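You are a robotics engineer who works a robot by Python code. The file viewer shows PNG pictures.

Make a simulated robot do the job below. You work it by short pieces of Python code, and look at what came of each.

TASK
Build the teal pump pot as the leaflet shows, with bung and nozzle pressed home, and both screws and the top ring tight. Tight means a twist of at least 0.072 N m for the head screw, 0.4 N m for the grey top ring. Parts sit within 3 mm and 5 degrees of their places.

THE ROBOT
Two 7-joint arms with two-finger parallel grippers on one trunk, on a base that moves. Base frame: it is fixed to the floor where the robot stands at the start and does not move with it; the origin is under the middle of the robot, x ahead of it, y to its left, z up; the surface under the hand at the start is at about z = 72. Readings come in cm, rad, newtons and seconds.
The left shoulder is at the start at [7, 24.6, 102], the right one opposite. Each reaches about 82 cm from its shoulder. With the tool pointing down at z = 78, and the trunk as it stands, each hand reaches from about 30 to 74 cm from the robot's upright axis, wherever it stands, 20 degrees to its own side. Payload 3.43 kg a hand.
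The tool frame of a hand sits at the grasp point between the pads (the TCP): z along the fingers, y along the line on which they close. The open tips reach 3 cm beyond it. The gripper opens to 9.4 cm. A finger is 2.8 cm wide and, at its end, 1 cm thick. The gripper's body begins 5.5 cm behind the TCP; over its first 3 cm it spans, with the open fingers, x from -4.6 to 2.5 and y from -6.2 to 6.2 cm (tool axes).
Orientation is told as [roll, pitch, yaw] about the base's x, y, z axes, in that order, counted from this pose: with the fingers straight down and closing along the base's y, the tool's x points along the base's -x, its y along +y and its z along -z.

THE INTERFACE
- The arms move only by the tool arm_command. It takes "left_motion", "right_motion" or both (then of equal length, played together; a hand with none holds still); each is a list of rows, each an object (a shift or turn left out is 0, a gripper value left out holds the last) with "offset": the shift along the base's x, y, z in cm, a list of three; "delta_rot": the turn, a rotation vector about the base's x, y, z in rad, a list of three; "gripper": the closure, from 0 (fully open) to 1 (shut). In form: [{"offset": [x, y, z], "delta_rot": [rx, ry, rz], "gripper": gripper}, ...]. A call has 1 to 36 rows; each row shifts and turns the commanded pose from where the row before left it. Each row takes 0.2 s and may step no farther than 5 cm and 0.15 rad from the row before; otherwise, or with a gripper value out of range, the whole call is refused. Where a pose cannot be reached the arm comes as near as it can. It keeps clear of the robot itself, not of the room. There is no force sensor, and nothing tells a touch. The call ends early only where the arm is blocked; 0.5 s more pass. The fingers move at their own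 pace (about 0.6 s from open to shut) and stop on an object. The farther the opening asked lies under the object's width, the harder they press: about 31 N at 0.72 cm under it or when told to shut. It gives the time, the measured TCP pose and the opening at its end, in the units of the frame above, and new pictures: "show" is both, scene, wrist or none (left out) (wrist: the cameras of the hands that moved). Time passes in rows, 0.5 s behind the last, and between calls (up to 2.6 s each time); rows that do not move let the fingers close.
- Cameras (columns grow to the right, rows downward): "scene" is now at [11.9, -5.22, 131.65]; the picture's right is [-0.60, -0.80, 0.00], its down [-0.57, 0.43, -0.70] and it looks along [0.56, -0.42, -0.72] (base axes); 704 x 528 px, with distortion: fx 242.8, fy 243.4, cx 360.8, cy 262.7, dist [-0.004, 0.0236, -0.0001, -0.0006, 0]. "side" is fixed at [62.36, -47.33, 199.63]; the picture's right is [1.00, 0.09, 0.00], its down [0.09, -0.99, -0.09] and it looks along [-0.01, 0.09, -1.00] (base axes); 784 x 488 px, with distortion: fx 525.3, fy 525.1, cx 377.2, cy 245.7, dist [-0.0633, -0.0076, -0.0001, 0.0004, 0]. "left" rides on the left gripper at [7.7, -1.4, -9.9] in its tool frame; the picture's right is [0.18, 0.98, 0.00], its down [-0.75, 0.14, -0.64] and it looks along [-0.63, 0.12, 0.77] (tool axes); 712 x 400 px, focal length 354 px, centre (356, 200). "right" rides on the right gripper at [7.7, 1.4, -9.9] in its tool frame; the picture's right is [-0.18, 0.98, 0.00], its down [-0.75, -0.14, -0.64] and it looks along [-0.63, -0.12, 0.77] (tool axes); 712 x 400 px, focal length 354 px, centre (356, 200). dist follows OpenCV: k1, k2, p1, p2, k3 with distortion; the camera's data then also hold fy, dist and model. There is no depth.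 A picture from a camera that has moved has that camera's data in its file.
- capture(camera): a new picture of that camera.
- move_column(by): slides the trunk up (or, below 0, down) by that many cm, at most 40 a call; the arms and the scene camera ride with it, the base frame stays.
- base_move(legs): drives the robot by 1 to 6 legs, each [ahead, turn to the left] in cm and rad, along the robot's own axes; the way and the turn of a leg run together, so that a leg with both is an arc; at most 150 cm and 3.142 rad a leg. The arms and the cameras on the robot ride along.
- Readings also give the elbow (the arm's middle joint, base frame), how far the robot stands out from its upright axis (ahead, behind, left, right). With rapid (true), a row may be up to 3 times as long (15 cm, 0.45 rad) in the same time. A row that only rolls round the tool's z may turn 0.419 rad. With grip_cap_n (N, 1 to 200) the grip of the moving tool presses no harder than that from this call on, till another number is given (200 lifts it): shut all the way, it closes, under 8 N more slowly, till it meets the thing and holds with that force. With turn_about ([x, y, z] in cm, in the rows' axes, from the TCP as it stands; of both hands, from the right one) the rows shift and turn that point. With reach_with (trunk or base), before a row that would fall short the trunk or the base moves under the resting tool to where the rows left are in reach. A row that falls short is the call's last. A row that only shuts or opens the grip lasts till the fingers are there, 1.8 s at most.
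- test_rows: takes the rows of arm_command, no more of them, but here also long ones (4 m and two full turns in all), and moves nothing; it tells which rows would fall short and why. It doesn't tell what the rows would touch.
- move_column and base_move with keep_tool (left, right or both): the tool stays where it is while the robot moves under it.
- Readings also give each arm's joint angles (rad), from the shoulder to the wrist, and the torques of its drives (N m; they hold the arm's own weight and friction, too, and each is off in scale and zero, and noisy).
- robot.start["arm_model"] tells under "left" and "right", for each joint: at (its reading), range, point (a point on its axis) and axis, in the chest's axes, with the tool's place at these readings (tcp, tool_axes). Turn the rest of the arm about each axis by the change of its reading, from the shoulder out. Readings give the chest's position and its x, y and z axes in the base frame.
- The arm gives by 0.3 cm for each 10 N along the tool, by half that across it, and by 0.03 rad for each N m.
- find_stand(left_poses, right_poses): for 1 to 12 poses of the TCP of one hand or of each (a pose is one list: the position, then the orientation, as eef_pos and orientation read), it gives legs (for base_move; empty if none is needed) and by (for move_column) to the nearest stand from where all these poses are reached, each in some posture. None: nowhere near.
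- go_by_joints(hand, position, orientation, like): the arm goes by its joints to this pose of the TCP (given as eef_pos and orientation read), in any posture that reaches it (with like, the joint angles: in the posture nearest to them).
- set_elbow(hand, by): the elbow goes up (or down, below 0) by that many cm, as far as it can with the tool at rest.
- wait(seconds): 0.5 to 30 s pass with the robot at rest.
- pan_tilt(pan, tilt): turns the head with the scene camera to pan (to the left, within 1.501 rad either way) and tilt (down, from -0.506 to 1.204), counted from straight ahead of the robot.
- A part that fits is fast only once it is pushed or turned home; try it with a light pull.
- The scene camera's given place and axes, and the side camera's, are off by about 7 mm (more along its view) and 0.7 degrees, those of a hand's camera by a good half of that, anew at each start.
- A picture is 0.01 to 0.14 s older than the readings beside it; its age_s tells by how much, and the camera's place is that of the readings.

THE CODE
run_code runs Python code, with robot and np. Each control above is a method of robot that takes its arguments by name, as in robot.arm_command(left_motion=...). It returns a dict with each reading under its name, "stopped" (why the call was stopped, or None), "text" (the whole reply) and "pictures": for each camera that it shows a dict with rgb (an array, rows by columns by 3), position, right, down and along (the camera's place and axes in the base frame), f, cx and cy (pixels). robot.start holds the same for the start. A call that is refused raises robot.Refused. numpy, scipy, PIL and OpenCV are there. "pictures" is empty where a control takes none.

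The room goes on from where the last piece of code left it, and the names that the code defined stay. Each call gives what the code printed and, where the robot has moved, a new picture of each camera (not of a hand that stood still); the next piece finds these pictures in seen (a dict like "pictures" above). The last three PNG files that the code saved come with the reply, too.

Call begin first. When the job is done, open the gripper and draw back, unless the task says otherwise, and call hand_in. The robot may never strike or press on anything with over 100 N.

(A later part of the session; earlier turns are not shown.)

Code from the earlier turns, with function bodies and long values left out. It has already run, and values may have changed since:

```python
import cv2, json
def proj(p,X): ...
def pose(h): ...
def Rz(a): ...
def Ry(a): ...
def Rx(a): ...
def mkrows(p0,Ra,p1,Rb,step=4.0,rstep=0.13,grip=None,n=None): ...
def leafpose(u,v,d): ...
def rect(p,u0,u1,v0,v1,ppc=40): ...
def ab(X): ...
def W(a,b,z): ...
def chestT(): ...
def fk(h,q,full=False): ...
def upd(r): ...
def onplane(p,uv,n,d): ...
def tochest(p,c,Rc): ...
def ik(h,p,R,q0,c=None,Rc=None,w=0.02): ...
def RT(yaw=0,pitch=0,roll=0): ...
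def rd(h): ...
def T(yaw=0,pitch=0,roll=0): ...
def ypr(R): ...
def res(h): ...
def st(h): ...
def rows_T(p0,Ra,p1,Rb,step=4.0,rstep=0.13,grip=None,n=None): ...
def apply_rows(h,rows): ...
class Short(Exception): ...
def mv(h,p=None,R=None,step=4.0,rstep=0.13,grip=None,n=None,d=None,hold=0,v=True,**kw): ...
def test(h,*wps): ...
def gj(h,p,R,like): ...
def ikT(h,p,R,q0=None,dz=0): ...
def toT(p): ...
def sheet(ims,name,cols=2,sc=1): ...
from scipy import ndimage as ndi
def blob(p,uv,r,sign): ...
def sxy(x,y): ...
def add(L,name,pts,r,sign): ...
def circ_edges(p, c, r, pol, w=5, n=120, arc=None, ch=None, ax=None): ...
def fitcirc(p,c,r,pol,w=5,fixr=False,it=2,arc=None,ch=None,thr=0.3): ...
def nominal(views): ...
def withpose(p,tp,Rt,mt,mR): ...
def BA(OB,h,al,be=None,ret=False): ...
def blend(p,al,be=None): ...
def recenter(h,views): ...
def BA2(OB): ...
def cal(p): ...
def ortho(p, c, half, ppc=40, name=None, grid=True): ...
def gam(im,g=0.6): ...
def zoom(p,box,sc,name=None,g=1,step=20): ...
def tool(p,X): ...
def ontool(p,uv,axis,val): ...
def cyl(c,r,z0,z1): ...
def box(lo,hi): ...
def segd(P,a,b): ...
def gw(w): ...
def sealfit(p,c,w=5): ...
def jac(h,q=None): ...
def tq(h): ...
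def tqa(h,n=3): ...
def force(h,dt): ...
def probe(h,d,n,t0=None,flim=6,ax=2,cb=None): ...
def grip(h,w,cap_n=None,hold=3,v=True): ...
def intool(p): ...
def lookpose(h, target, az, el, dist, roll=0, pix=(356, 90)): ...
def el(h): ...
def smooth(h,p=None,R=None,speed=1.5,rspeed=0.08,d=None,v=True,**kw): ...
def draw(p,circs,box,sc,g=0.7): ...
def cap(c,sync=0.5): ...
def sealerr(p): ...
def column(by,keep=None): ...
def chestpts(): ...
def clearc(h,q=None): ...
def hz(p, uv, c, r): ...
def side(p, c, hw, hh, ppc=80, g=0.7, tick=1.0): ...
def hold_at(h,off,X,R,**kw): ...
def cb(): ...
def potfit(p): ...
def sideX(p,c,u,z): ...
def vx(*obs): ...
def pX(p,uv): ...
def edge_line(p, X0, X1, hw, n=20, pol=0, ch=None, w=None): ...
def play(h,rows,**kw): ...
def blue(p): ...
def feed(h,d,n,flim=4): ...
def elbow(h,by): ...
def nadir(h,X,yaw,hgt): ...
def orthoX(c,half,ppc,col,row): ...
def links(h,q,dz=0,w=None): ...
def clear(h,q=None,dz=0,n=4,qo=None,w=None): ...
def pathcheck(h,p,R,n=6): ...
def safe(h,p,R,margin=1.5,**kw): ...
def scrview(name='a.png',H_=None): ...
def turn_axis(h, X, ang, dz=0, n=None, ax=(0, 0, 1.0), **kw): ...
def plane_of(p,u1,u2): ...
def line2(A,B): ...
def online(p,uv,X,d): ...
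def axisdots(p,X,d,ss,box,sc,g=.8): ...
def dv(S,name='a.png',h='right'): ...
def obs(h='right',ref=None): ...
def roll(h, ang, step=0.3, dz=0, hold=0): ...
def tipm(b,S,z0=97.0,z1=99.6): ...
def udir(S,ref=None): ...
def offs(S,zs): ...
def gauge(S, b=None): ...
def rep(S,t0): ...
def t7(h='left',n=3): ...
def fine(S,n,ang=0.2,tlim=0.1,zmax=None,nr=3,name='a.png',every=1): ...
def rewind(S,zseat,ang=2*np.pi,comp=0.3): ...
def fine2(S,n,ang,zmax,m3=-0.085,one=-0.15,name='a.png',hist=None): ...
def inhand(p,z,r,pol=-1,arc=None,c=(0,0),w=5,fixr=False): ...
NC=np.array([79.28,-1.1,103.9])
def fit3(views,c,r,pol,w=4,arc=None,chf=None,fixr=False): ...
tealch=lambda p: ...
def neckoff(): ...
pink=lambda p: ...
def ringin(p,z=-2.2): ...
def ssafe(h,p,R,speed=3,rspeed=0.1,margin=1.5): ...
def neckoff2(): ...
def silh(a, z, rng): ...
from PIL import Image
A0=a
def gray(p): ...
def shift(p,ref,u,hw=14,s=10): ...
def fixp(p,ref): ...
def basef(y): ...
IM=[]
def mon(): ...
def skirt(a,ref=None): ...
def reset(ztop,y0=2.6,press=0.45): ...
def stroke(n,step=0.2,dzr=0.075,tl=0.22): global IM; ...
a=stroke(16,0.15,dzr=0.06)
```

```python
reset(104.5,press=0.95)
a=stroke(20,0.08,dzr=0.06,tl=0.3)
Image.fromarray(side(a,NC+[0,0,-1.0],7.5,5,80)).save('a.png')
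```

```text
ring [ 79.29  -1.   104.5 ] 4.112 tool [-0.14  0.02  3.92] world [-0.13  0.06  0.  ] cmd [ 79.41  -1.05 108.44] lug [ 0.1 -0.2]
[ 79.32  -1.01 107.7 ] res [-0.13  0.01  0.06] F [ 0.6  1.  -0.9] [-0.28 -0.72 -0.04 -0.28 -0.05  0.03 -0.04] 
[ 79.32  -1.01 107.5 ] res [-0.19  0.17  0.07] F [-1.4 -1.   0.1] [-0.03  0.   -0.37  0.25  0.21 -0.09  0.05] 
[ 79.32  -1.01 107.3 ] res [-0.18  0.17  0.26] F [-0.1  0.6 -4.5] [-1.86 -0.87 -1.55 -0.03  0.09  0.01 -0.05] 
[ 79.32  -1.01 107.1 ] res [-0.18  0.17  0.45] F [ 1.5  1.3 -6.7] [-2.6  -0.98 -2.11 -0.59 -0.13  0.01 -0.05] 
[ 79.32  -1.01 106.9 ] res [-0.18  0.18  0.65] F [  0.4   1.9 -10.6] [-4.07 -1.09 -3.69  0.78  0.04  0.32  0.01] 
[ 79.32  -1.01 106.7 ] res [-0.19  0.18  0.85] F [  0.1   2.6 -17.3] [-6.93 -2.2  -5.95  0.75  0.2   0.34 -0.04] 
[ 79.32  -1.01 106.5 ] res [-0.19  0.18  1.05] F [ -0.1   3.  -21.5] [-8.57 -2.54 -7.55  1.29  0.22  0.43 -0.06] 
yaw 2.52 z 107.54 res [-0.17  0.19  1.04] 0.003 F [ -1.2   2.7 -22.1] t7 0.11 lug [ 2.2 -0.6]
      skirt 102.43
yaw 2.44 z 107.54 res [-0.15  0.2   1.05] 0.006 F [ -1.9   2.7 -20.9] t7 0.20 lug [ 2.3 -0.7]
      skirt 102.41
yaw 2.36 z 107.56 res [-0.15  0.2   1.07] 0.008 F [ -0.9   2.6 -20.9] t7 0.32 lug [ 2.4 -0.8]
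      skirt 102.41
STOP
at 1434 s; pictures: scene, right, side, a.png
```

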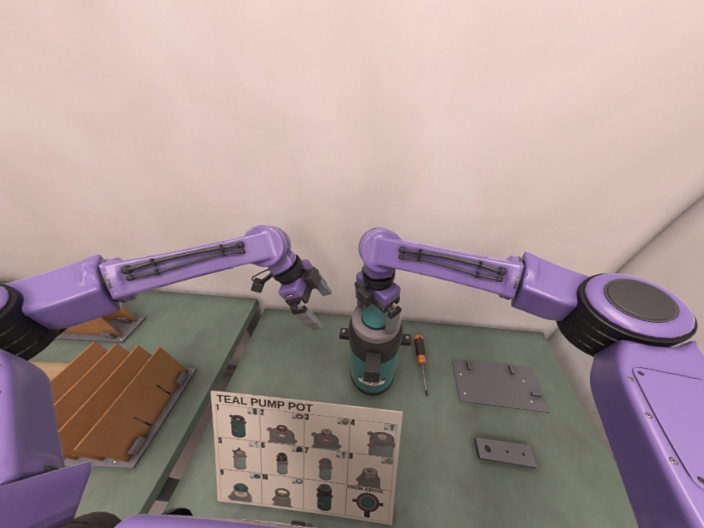

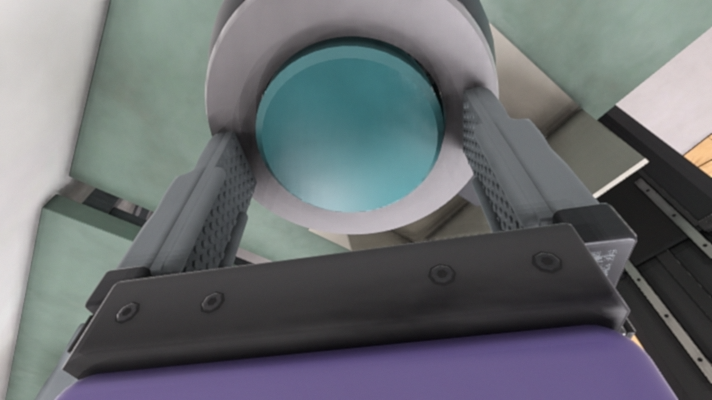

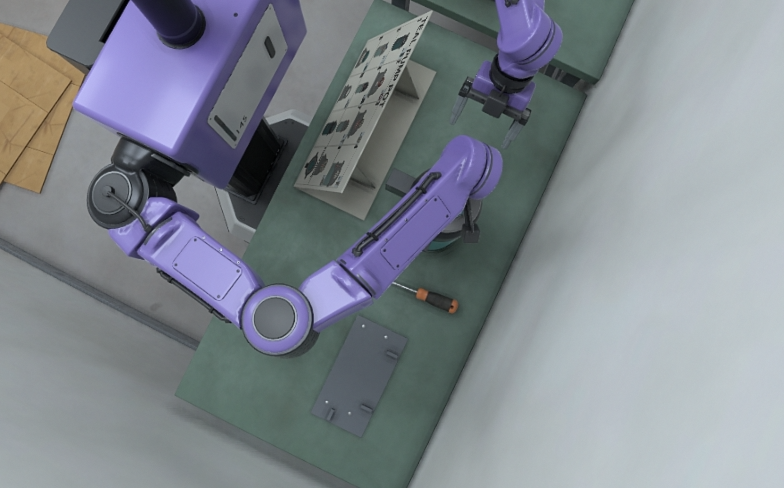

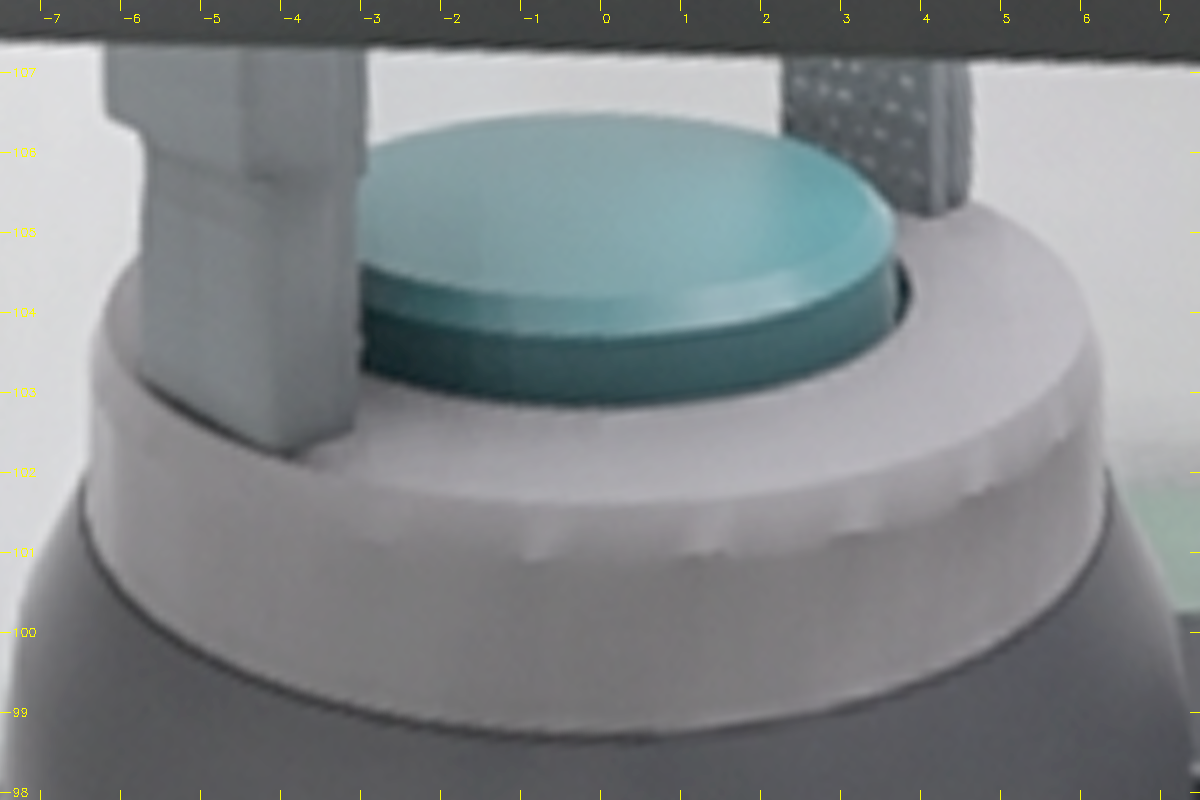

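```python
def strip(a):
    ph=np.linspace(1.57-0.35,1.57+1.1,580); zz=np.linspace(104.7,103.6,44)
    X=np.stack([NC[0]+6.22*np.cos(ph)[None]+0*zz[:,None],NC[1]+6.22*np.sin(ph)[None]+0*zz[:,None],zz[:,None]+0*ph[None]],-1)
    u=proj(a,X.reshape(-1,3)).reshape(44,580,2).astype('f4'); g=cv2.remap(gray(a),u[...,0],u[...,1],cv2.INTER_CUBIC)
    return ndi.gaussian_filter1d(g,4,axis=1)-ndi.gaussian_filter1d(g,30,axis=1)
def rot(a,ref):
    s=strip(a); t=strip(ref)[8:-4,60:-60]; m=cv2.matchTemplate(s,t,cv2.TM_CCOEFF_NORMED); j,i=np.unravel_index(m.argmax(),m.shape); return -(i-60)*0.0025, round(float(m.max()),2)
SS=[strip(a)]; tot=0; pa=a
for i in range(8):
    roll('right',-0.05,0.025); t,F,a=mon(); r=rot(a,pa); tot+=r[0]; pa=a; SS.append(strip(a)); print('     ring turned %.3f (%.2f) total %.3f'%(r[0],r[1],tot))
    if t>0.68 or abs(shift(a,A0,(353,70))[0])>6: break
Image.fromarray(cv2.resize(np.clip(128+np.vstack(SS)*12,0,255).astype('u1'),None,fx=2,fy=2)).save('a.png')
```

```text
yaw 2.31 z 107.56 res [-0.14  0.21  1.07] 0.016 F [ -0.8   2.8 -19.3] t7 0.40 lug [ 2.  -0.8]
     ring turned 0.040 (0.92) total 0.040
yaw 2.26 z 107.56 res [-0.13  0.21  1.07] 0.019 F [ -0.8   3.  -18.9] t7 0.46 lug [ 2.  -0.9]
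     ring turned 0.045 (0.92) total 0.085
yaw 2.21 z 107.56 res [-0.1   0.21  1.07] 0.017 F [ -1.    3.  -18.9] t7 0.55 lug [ 2.  -0.9]
     ring turned 0.048 (0.93) total 0.133
yaw 2.16 z 107.55 res [-0.1   0.21  1.06] 0.023 F [ -1.1   3.1 -19. ] t7 0.65 lug [ 2.  -0.9]
     ring turned 0.048 (0.92) total 0.180
yaw 2.11 z 107.42 res [-0.17  0.02  0.93] 0.024 F [ -0.8   1.5 -18.5] t7 0.71 lug [ 2.1 -0.4]
     ring turned 0.045 (0.93) total 0.225
at 1437 s; pictures: scene, right, side, a.png
```

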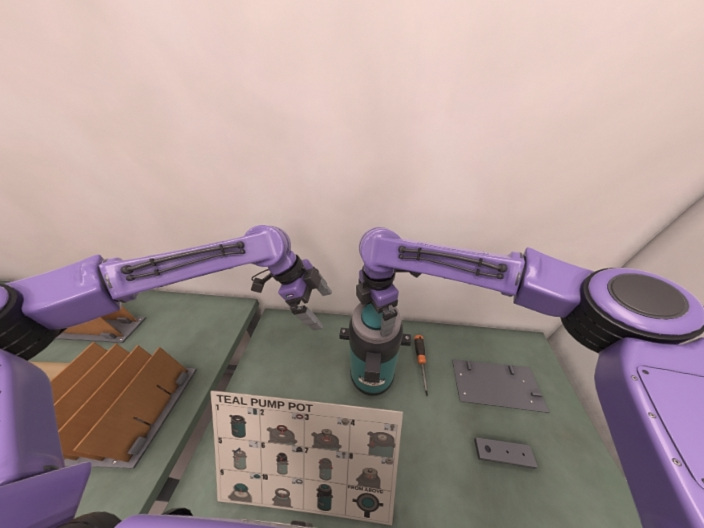

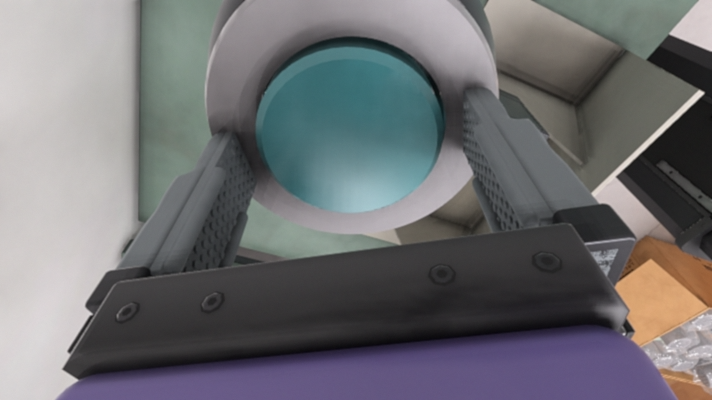

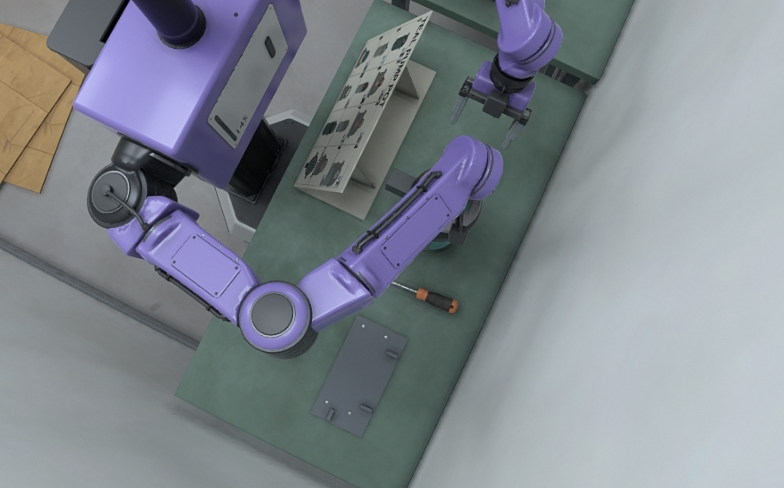

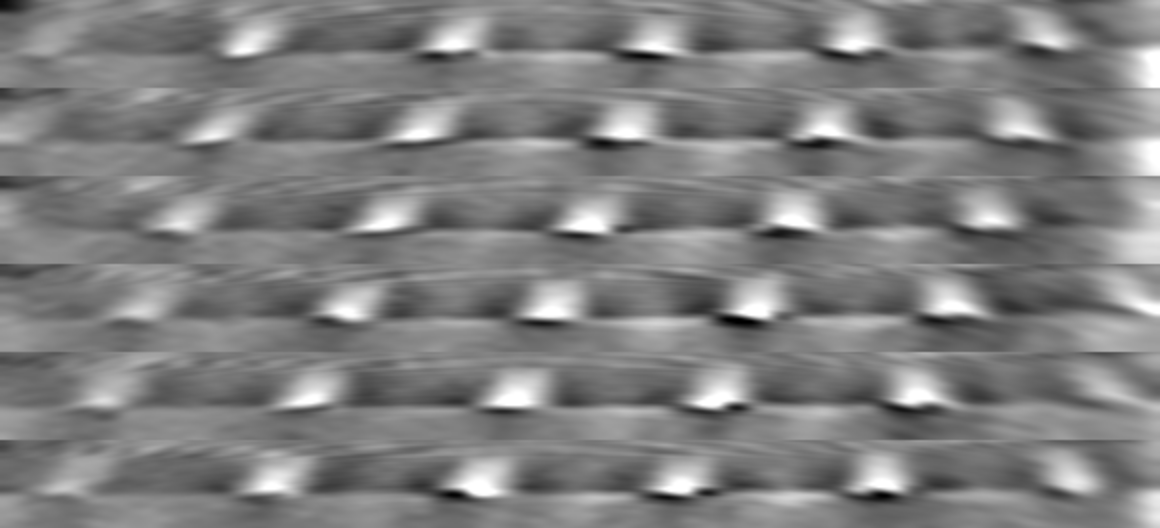

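```python
roll('right',0.015,0.02); print(tq('right')[6]+0.055)
smooth('right',d=[0,0,1.5],speed=0.5); smooth('right',d=[0,0,4]); b=cap('right',0.8)
a=fixp(cap('left',0),A0); print('ring',rot(a,pa),'lug',shift(a,A0,(353,70)),'skirt',skirt(a)); A1=a
Image.fromarray(side(a,NC+[0,0,-1.0],7.5,5,80)).save('a.png')
Image.fromarray(gam(cv2.resize(b['rgb'],None,fx=2,fy=2,interpolation=cv2.INTER_CUBIC),0.7)).save('b.png')
Image.fromarray(gam(cv2.resize(a['rgb'],None,fx=2,fy=2,interpolation=cv2.INTER_CUBIC),0.7)).save('c.png')
```

```text
0.225
r cmd [ 79.32  -1.01 107.99] ypr [2.125 0.    0.   ] res [-0.08  0.07  0.14] [ 0.     0.001 -0.002] w 9.33 q [ 1.79  0.28  1.39  1.55 -0.82 -1.76 -0.35]
r cmd [ 79.32  -1.01 111.99] ypr [2.125 0.    0.   ] res [-0.16  0.07  0.18] [-0.001  0.     0.002] w 9.33 q [ 1.87  0.28  1.4   1.53 -0.71 -1.82 -0.34]
ring (np.float64(-0.025), 0.84) lug [ 0.3 -0.1] skirt 102.47
at 1441 s; pictures: scene, right, side, a.png, b.png, c.png
```

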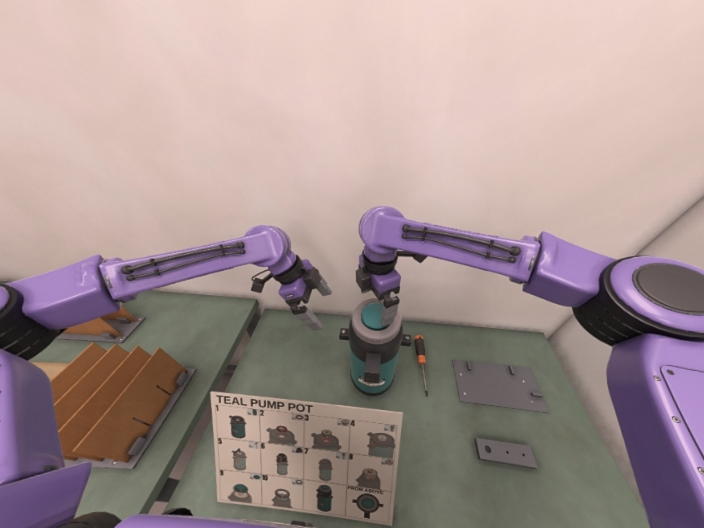

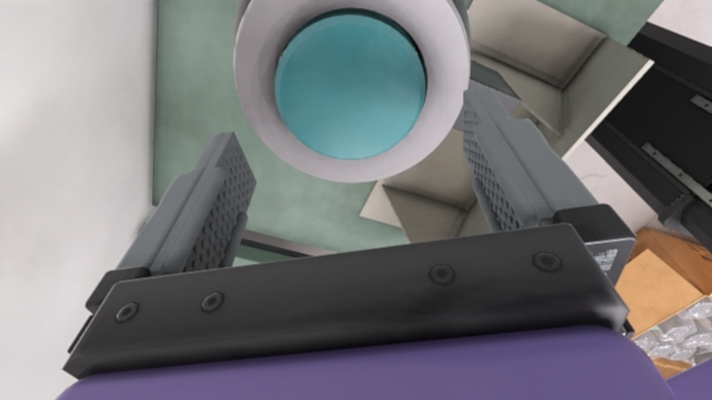

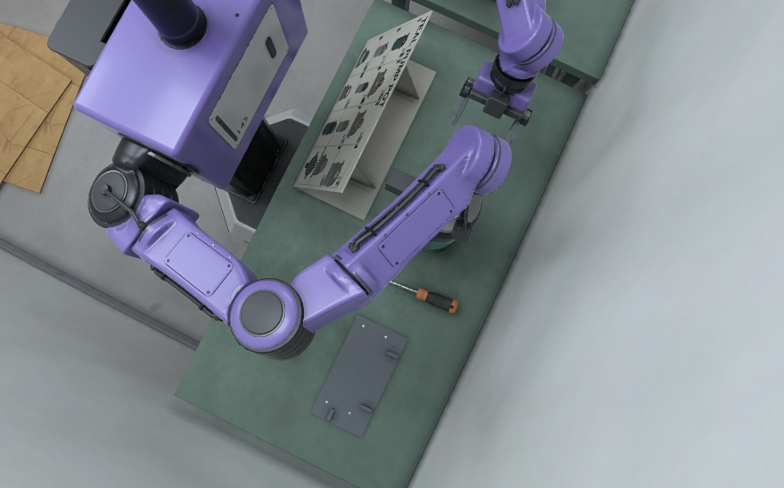

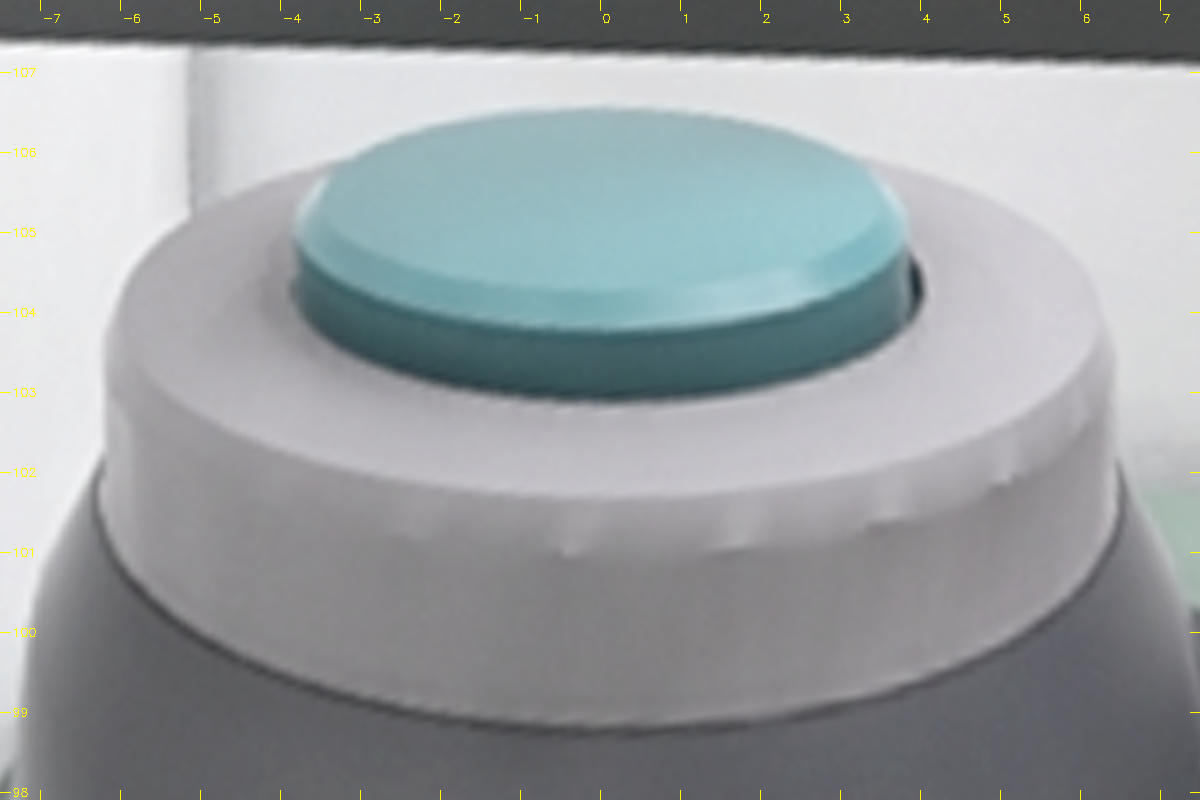

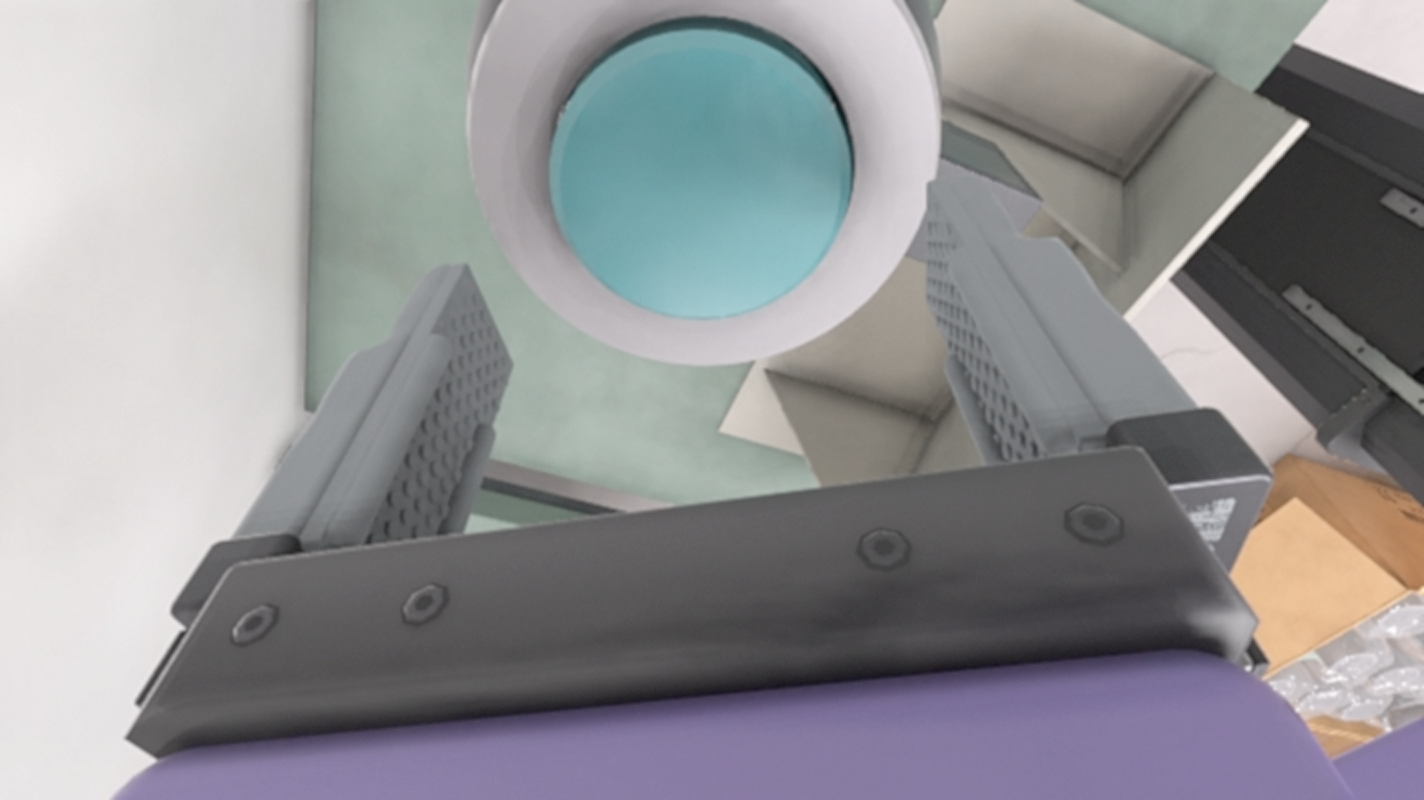

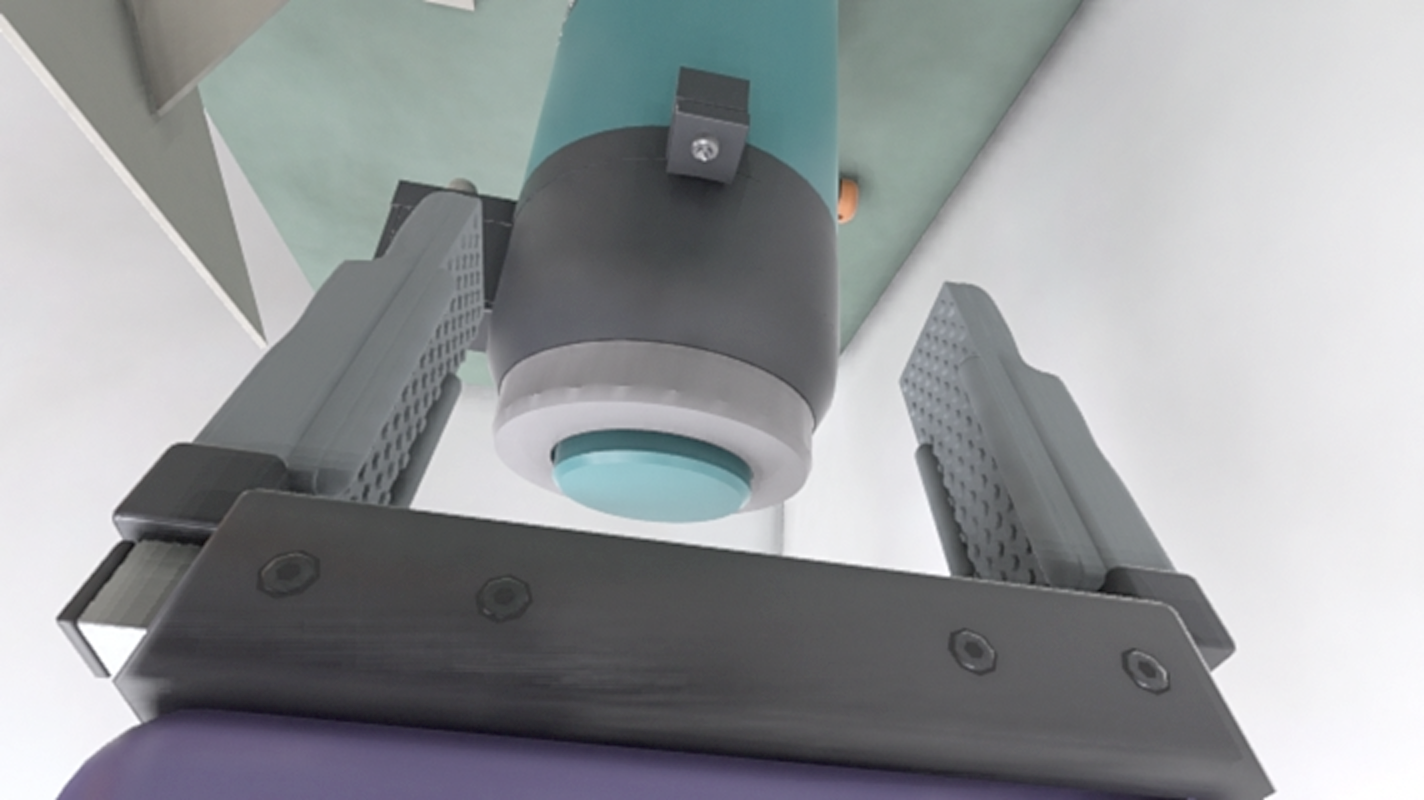

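```python
safe('right',[79.3,-1.1,115],T(1.57))
safe('right',[76,-17,114],T(1.57))
safe('right',[74,-17,104],T(1.57,-0.5))
b=cap('right'); s=cap('scene'); sd=cap('side')
Image.fromarray(gam(cv2.resize(b['rgb'][::-1,::-1],None,fx=2,fy=2,interpolation=cv2.INTER_CUBIC),0.7)).save('a.png')
Image.fromarray(gam(cv2.resize(s['rgb'][270:528,190:450],None,fx=5,fy=5,interpolation=cv2.INTER_CUBIC),0.7)).save('b.png')
Image.fromarray(np.vstack([robot.start['pictures']['side']['rgb'],sd['rgb']])).resize((1176,1464)).save('c.png')
```

```text
r cmd [ 79.3  -1.1 115. ] ypr [1.57 0.   0.  ] res [-0.14  0.07 -0.03] [ 0.    -0.004  0.003] w 9.33 q [ 2.01  0.26  1.32  1.51 -0.59 -1.78  0.15]
   path ((5.2, 'f2', 'pot'), 0.17, 0.0) now [(7.6, 'f1', 'pot'), (7.6, 'f2', 'pot')] [ 63.6 -31.2 136. ]
r cmd [ 76. -17. 114.] ypr [1.57 0.   0.  ] res [-0.02  0.01 -0.15] [ 0.002 -0.004  0.003] w 9.33 q [ 2.07  0.8   1.25  1.94 -0.67 -1.81  0.06]
   path ((7.4, 'f2', 'pot'), 0.17, 0.0) now [(11.6, 'f2', 'pot'), (13.4, 'f1', 'pot')] [ 57.4 -44.9 134.1]
r cmd [ 74. -17. 104.] ypr [ 1.57 -0.5  -0.  ] res [-0.16  0.14 -0.13] [-0.005 -0.008 -0.003] w 9.33 q [ 1.66  1.14  1.36  2.09 -0.95 -1.23 -0.39]
   path ((6.5, 'f2', 'pot'), 1.0, 0.0) now [(6.4, 'f2', 'pot'), (9.8, 'f1', 'pot')] [ 52.2 -51.1 125.1]
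at 1445 s; pictures: scene, right, side, a.png, b.png, c.png
```

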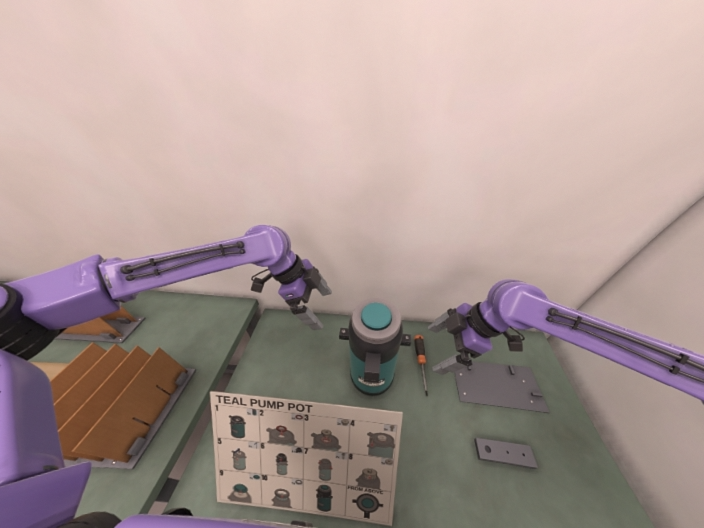

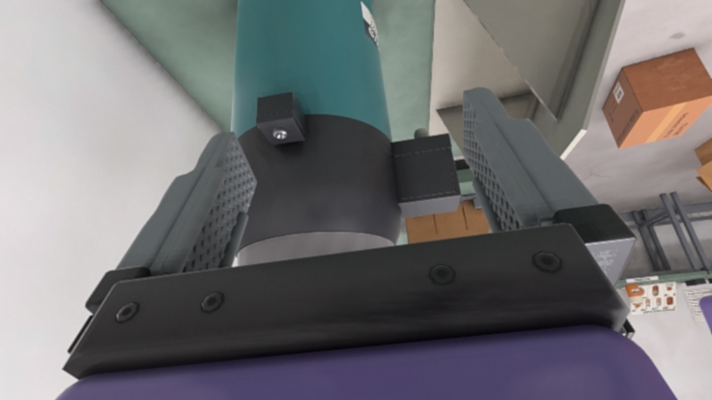

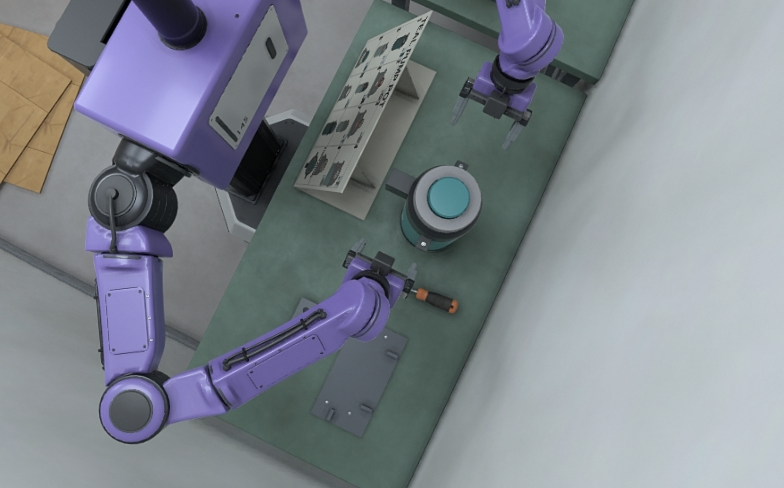

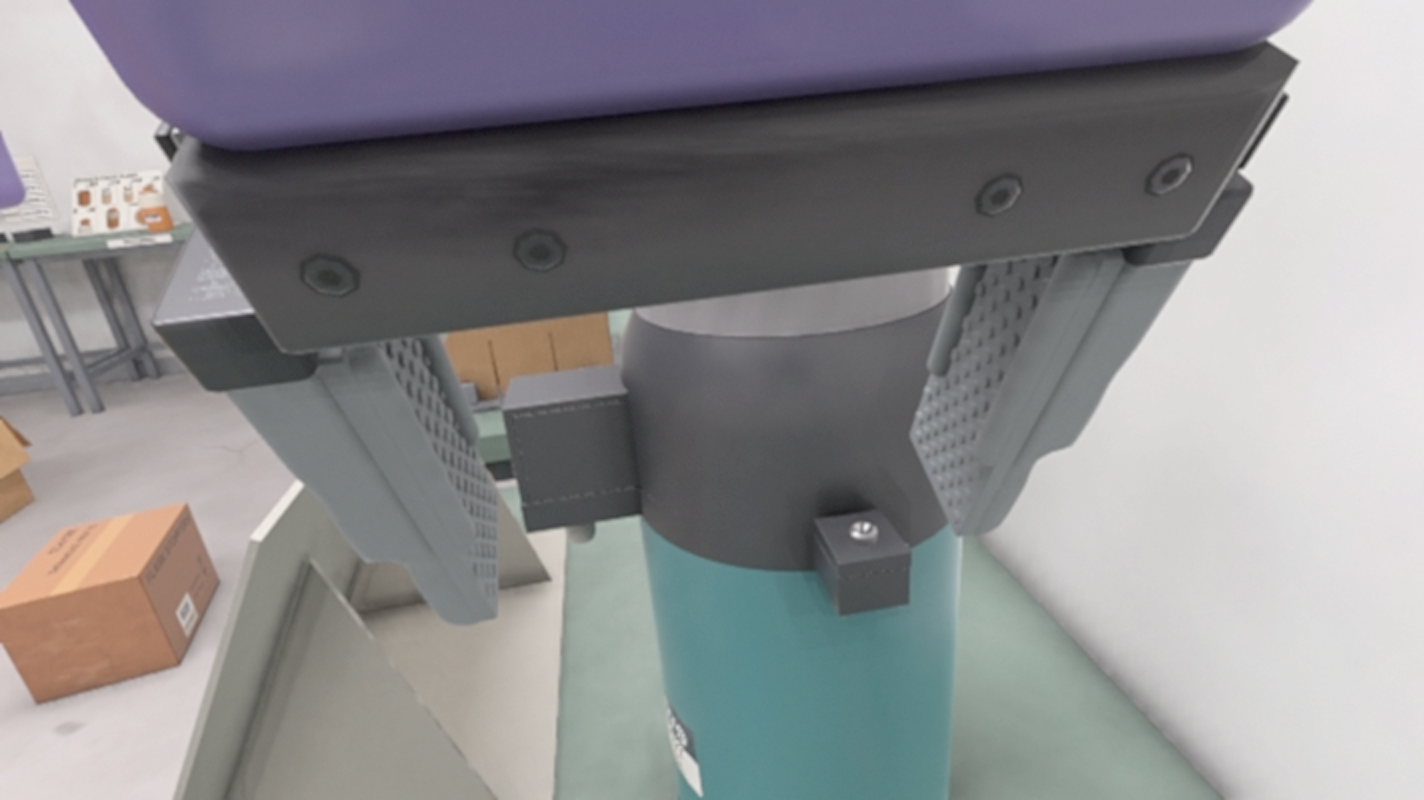

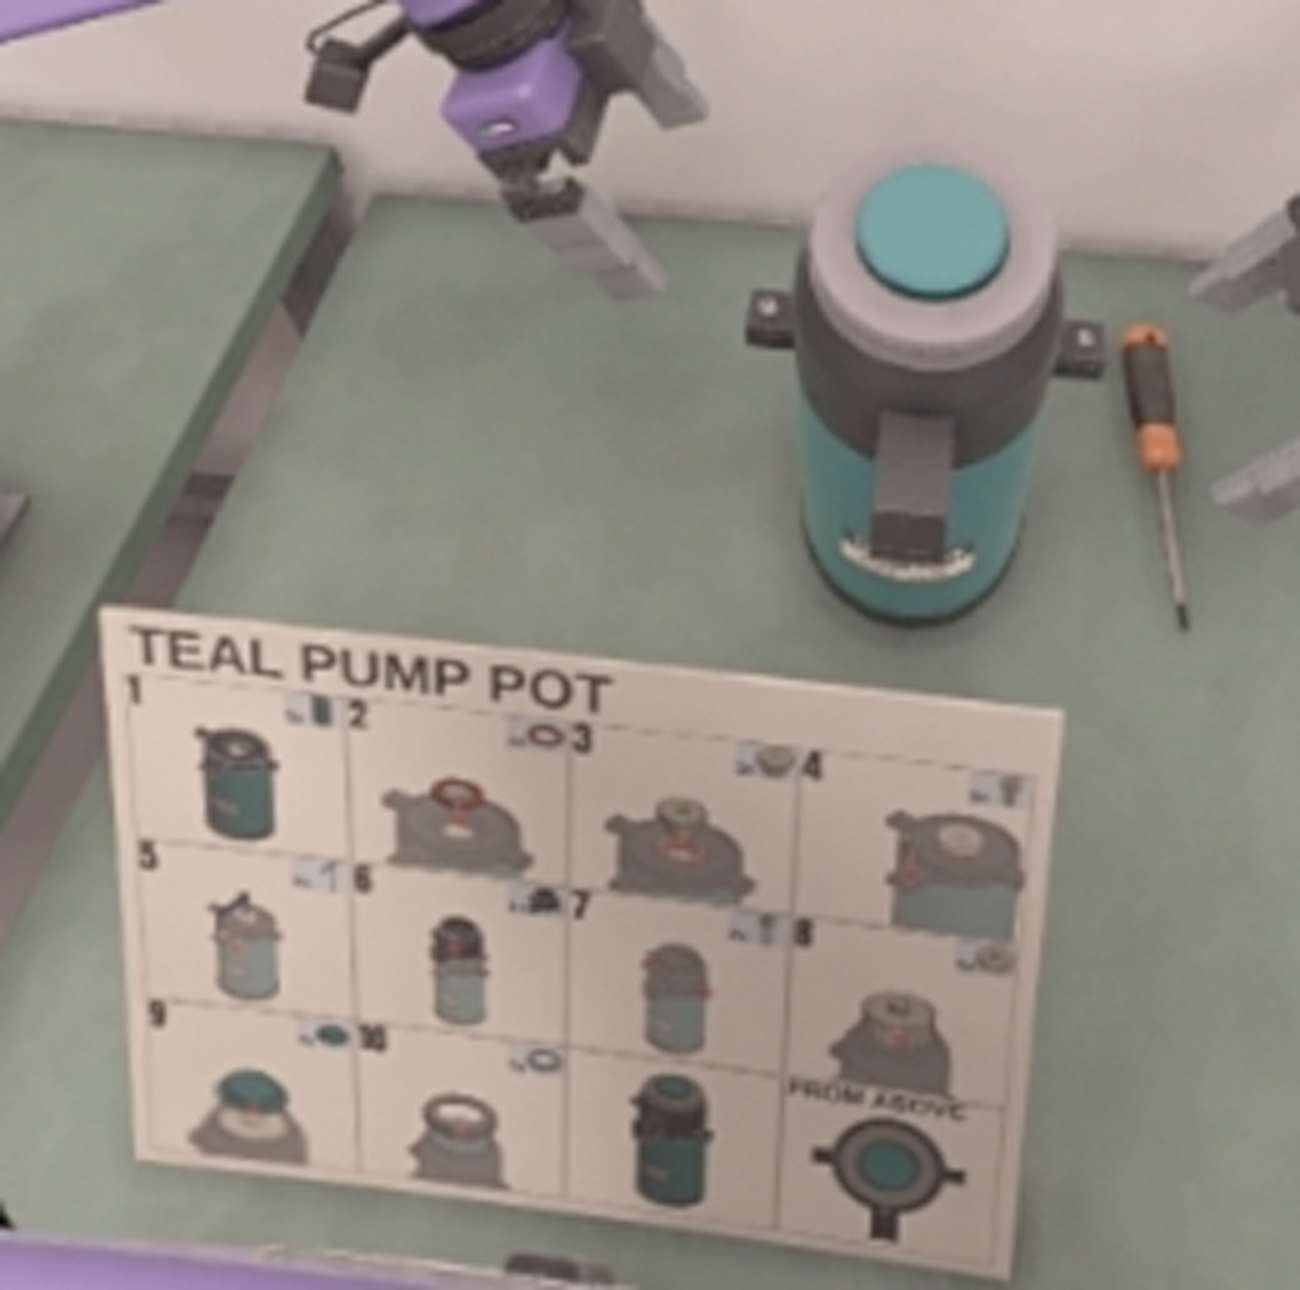

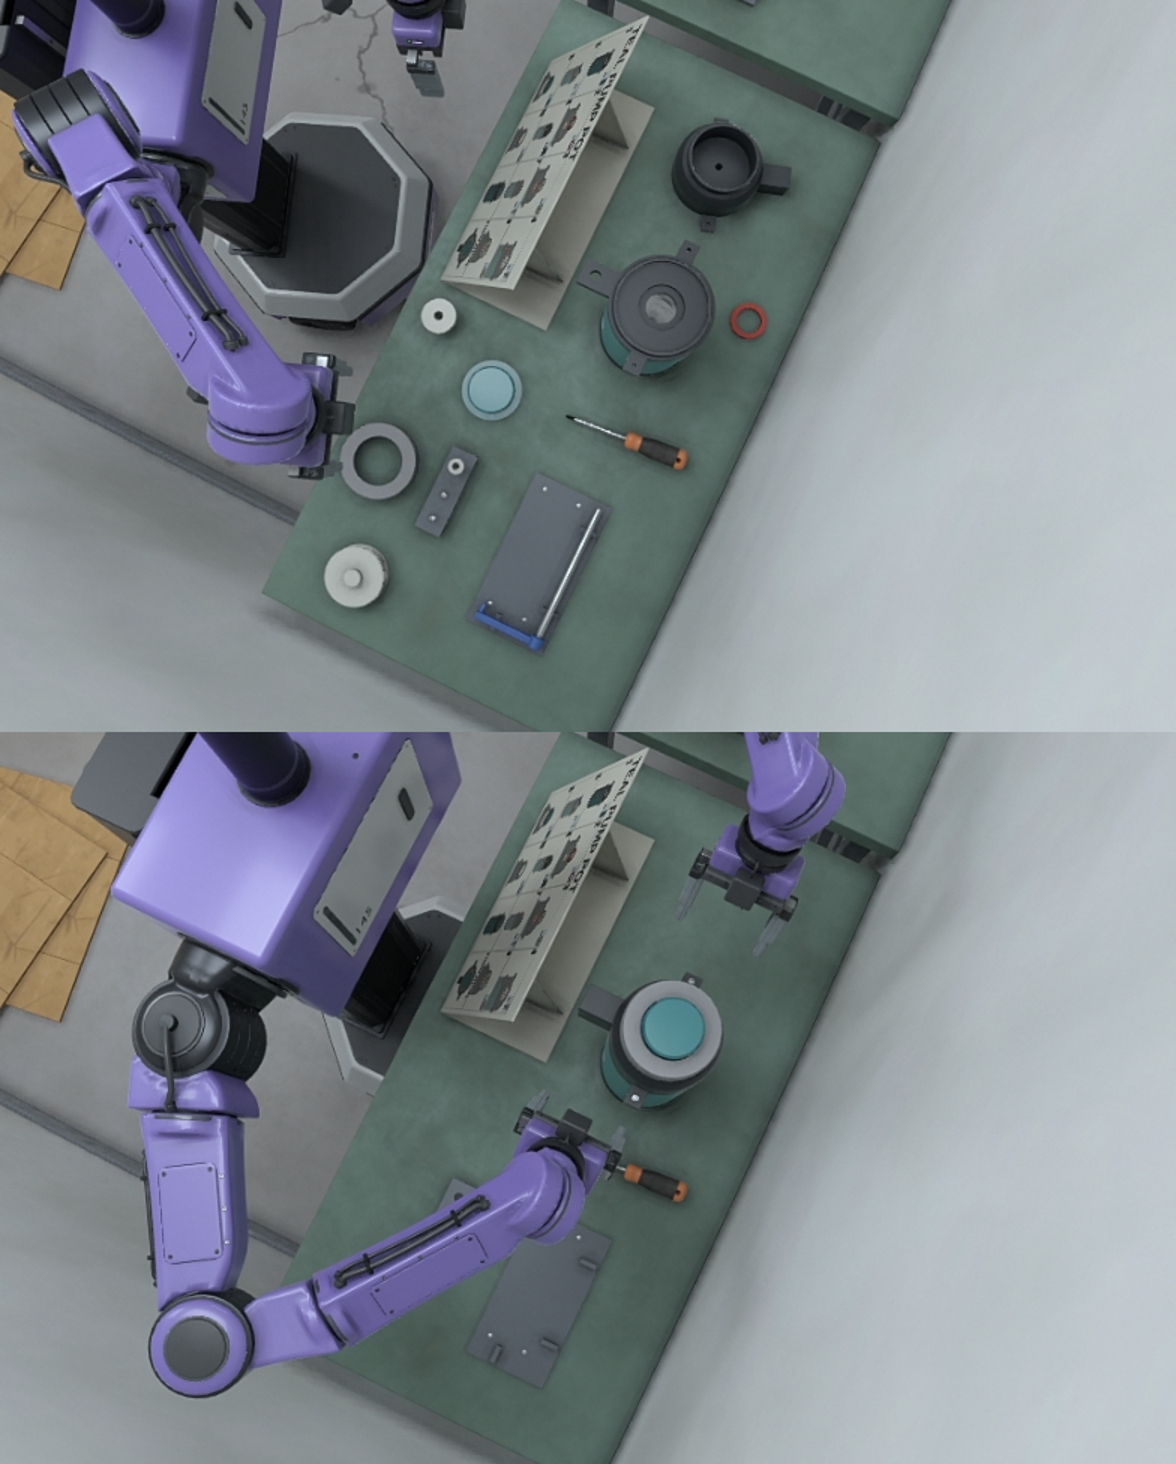

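```python
safe('right',[74,-24,110],T(1.57,-0.3))
safe('right',[72,-33,114],T(1.2,0))
safe('left',[78,22,113],T(-1.57,-0.3))
safe('left',[74,32,116],T(-1.2,0))
upd(robot.wait(seconds=3)); st('left'); st('right')
s=cap('scene'); sd=cap('side')
Image.fromarray(gam(cv2.resize(s['rgb'][270:470,290:490],None,fx=5,fy=5,interpolation=cv2.INTER_CUBIC),0.7)).save('a.png')
Image.fromarray(np.hstack([robot.start['pictures']['side']['rgb'][:,170:600],sd['rgb'][:,170:600]])).resize((1720,976),Image.BICUBIC).save('b.png')
```

```text
r cmd [ 74. -24. 110.] ypr [ 1.57 -0.3  -0.  ] res [-0.18 -0.02 -0.09] [ 0.005 -0.    -0.003] w 9.33 q [ 1.87  1.24  1.35  2.08 -0.76 -1.62 -0.28]
   path ((7.8, 'f2', 'pot'), 0.17, 0.0) now [(11.6, 'upper', 'rwall'), (12.8, 'fore', 'rwall')] [ 49.  -52.5 127.4]
r cmd [ 72. -33. 114.] ypr [ 1.2  0.  -0. ] res [ 0.09 -0.03 -0.06] [ 0.     0.001 -0.003] w 9.33 q [ 2.12  1.34  1.24  2.1  -0.65 -2.08  0.26]
   path ((10.5, 'upper', 'rwall'), 1.0, 0.0) now [(10.5, 'upper', 'rwall'), (11.7, 'fore', 'rwall')] [ 45.7 -53.6 128.5]
l cmd [ 78.  22. 113.] ypr [-1.57 -0.3  -0.  ] res [ 0.14 -0.38  0.07] [-0.003  0.001  0.001] w 9.36 q [ 2.08  1.1   1.18  1.89 -0.63 -1.62 -0.37]
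   path ((8.9, 'f1', 'pot'), 0.17, 0.0) now [(16.6, 'rail', 'wall'), (16.6, 'f1', 'wall')] [ 51.7  47.9 130.9]
l cmd [ 74.  32. 116.] ypr [-1.2  0.   0. ] res [-0.16  0.1   0.2 ] [-0.    -0.002  0.005] w 9.36 q [ 2.33  1.29  1.05  2.   -0.61 -2.07  0.18]
   path ((16.4, 'f2', 'leaf'), 0.17, 0.0) now [(16.9, 'f2', 'leaf'), (21.1, 'rail', 'wall')] [ 46.1  50.3 130.8]
l cmd [ 74.  32. 116.] ypr [-1.2  0.   0. ] res [-0.13  0.08  0.2 ] [ 0.002 -0.     0.004] w 9.36 q [ 2.33  1.29  1.05  2.   -0.61 -2.07  0.18]
r cmd [ 72. -33. 114.] ypr [ 1.2  0.  -0. ] res [ 0.11  0.01 -0.06] [-0.002  0.002 -0.002] w 9.33 q [ 2.11  1.34  1.24  2.1  -0.66 -2.08  0.26]
at 1453 s; pictures: scene, right, left, side, a.png, b.png
```

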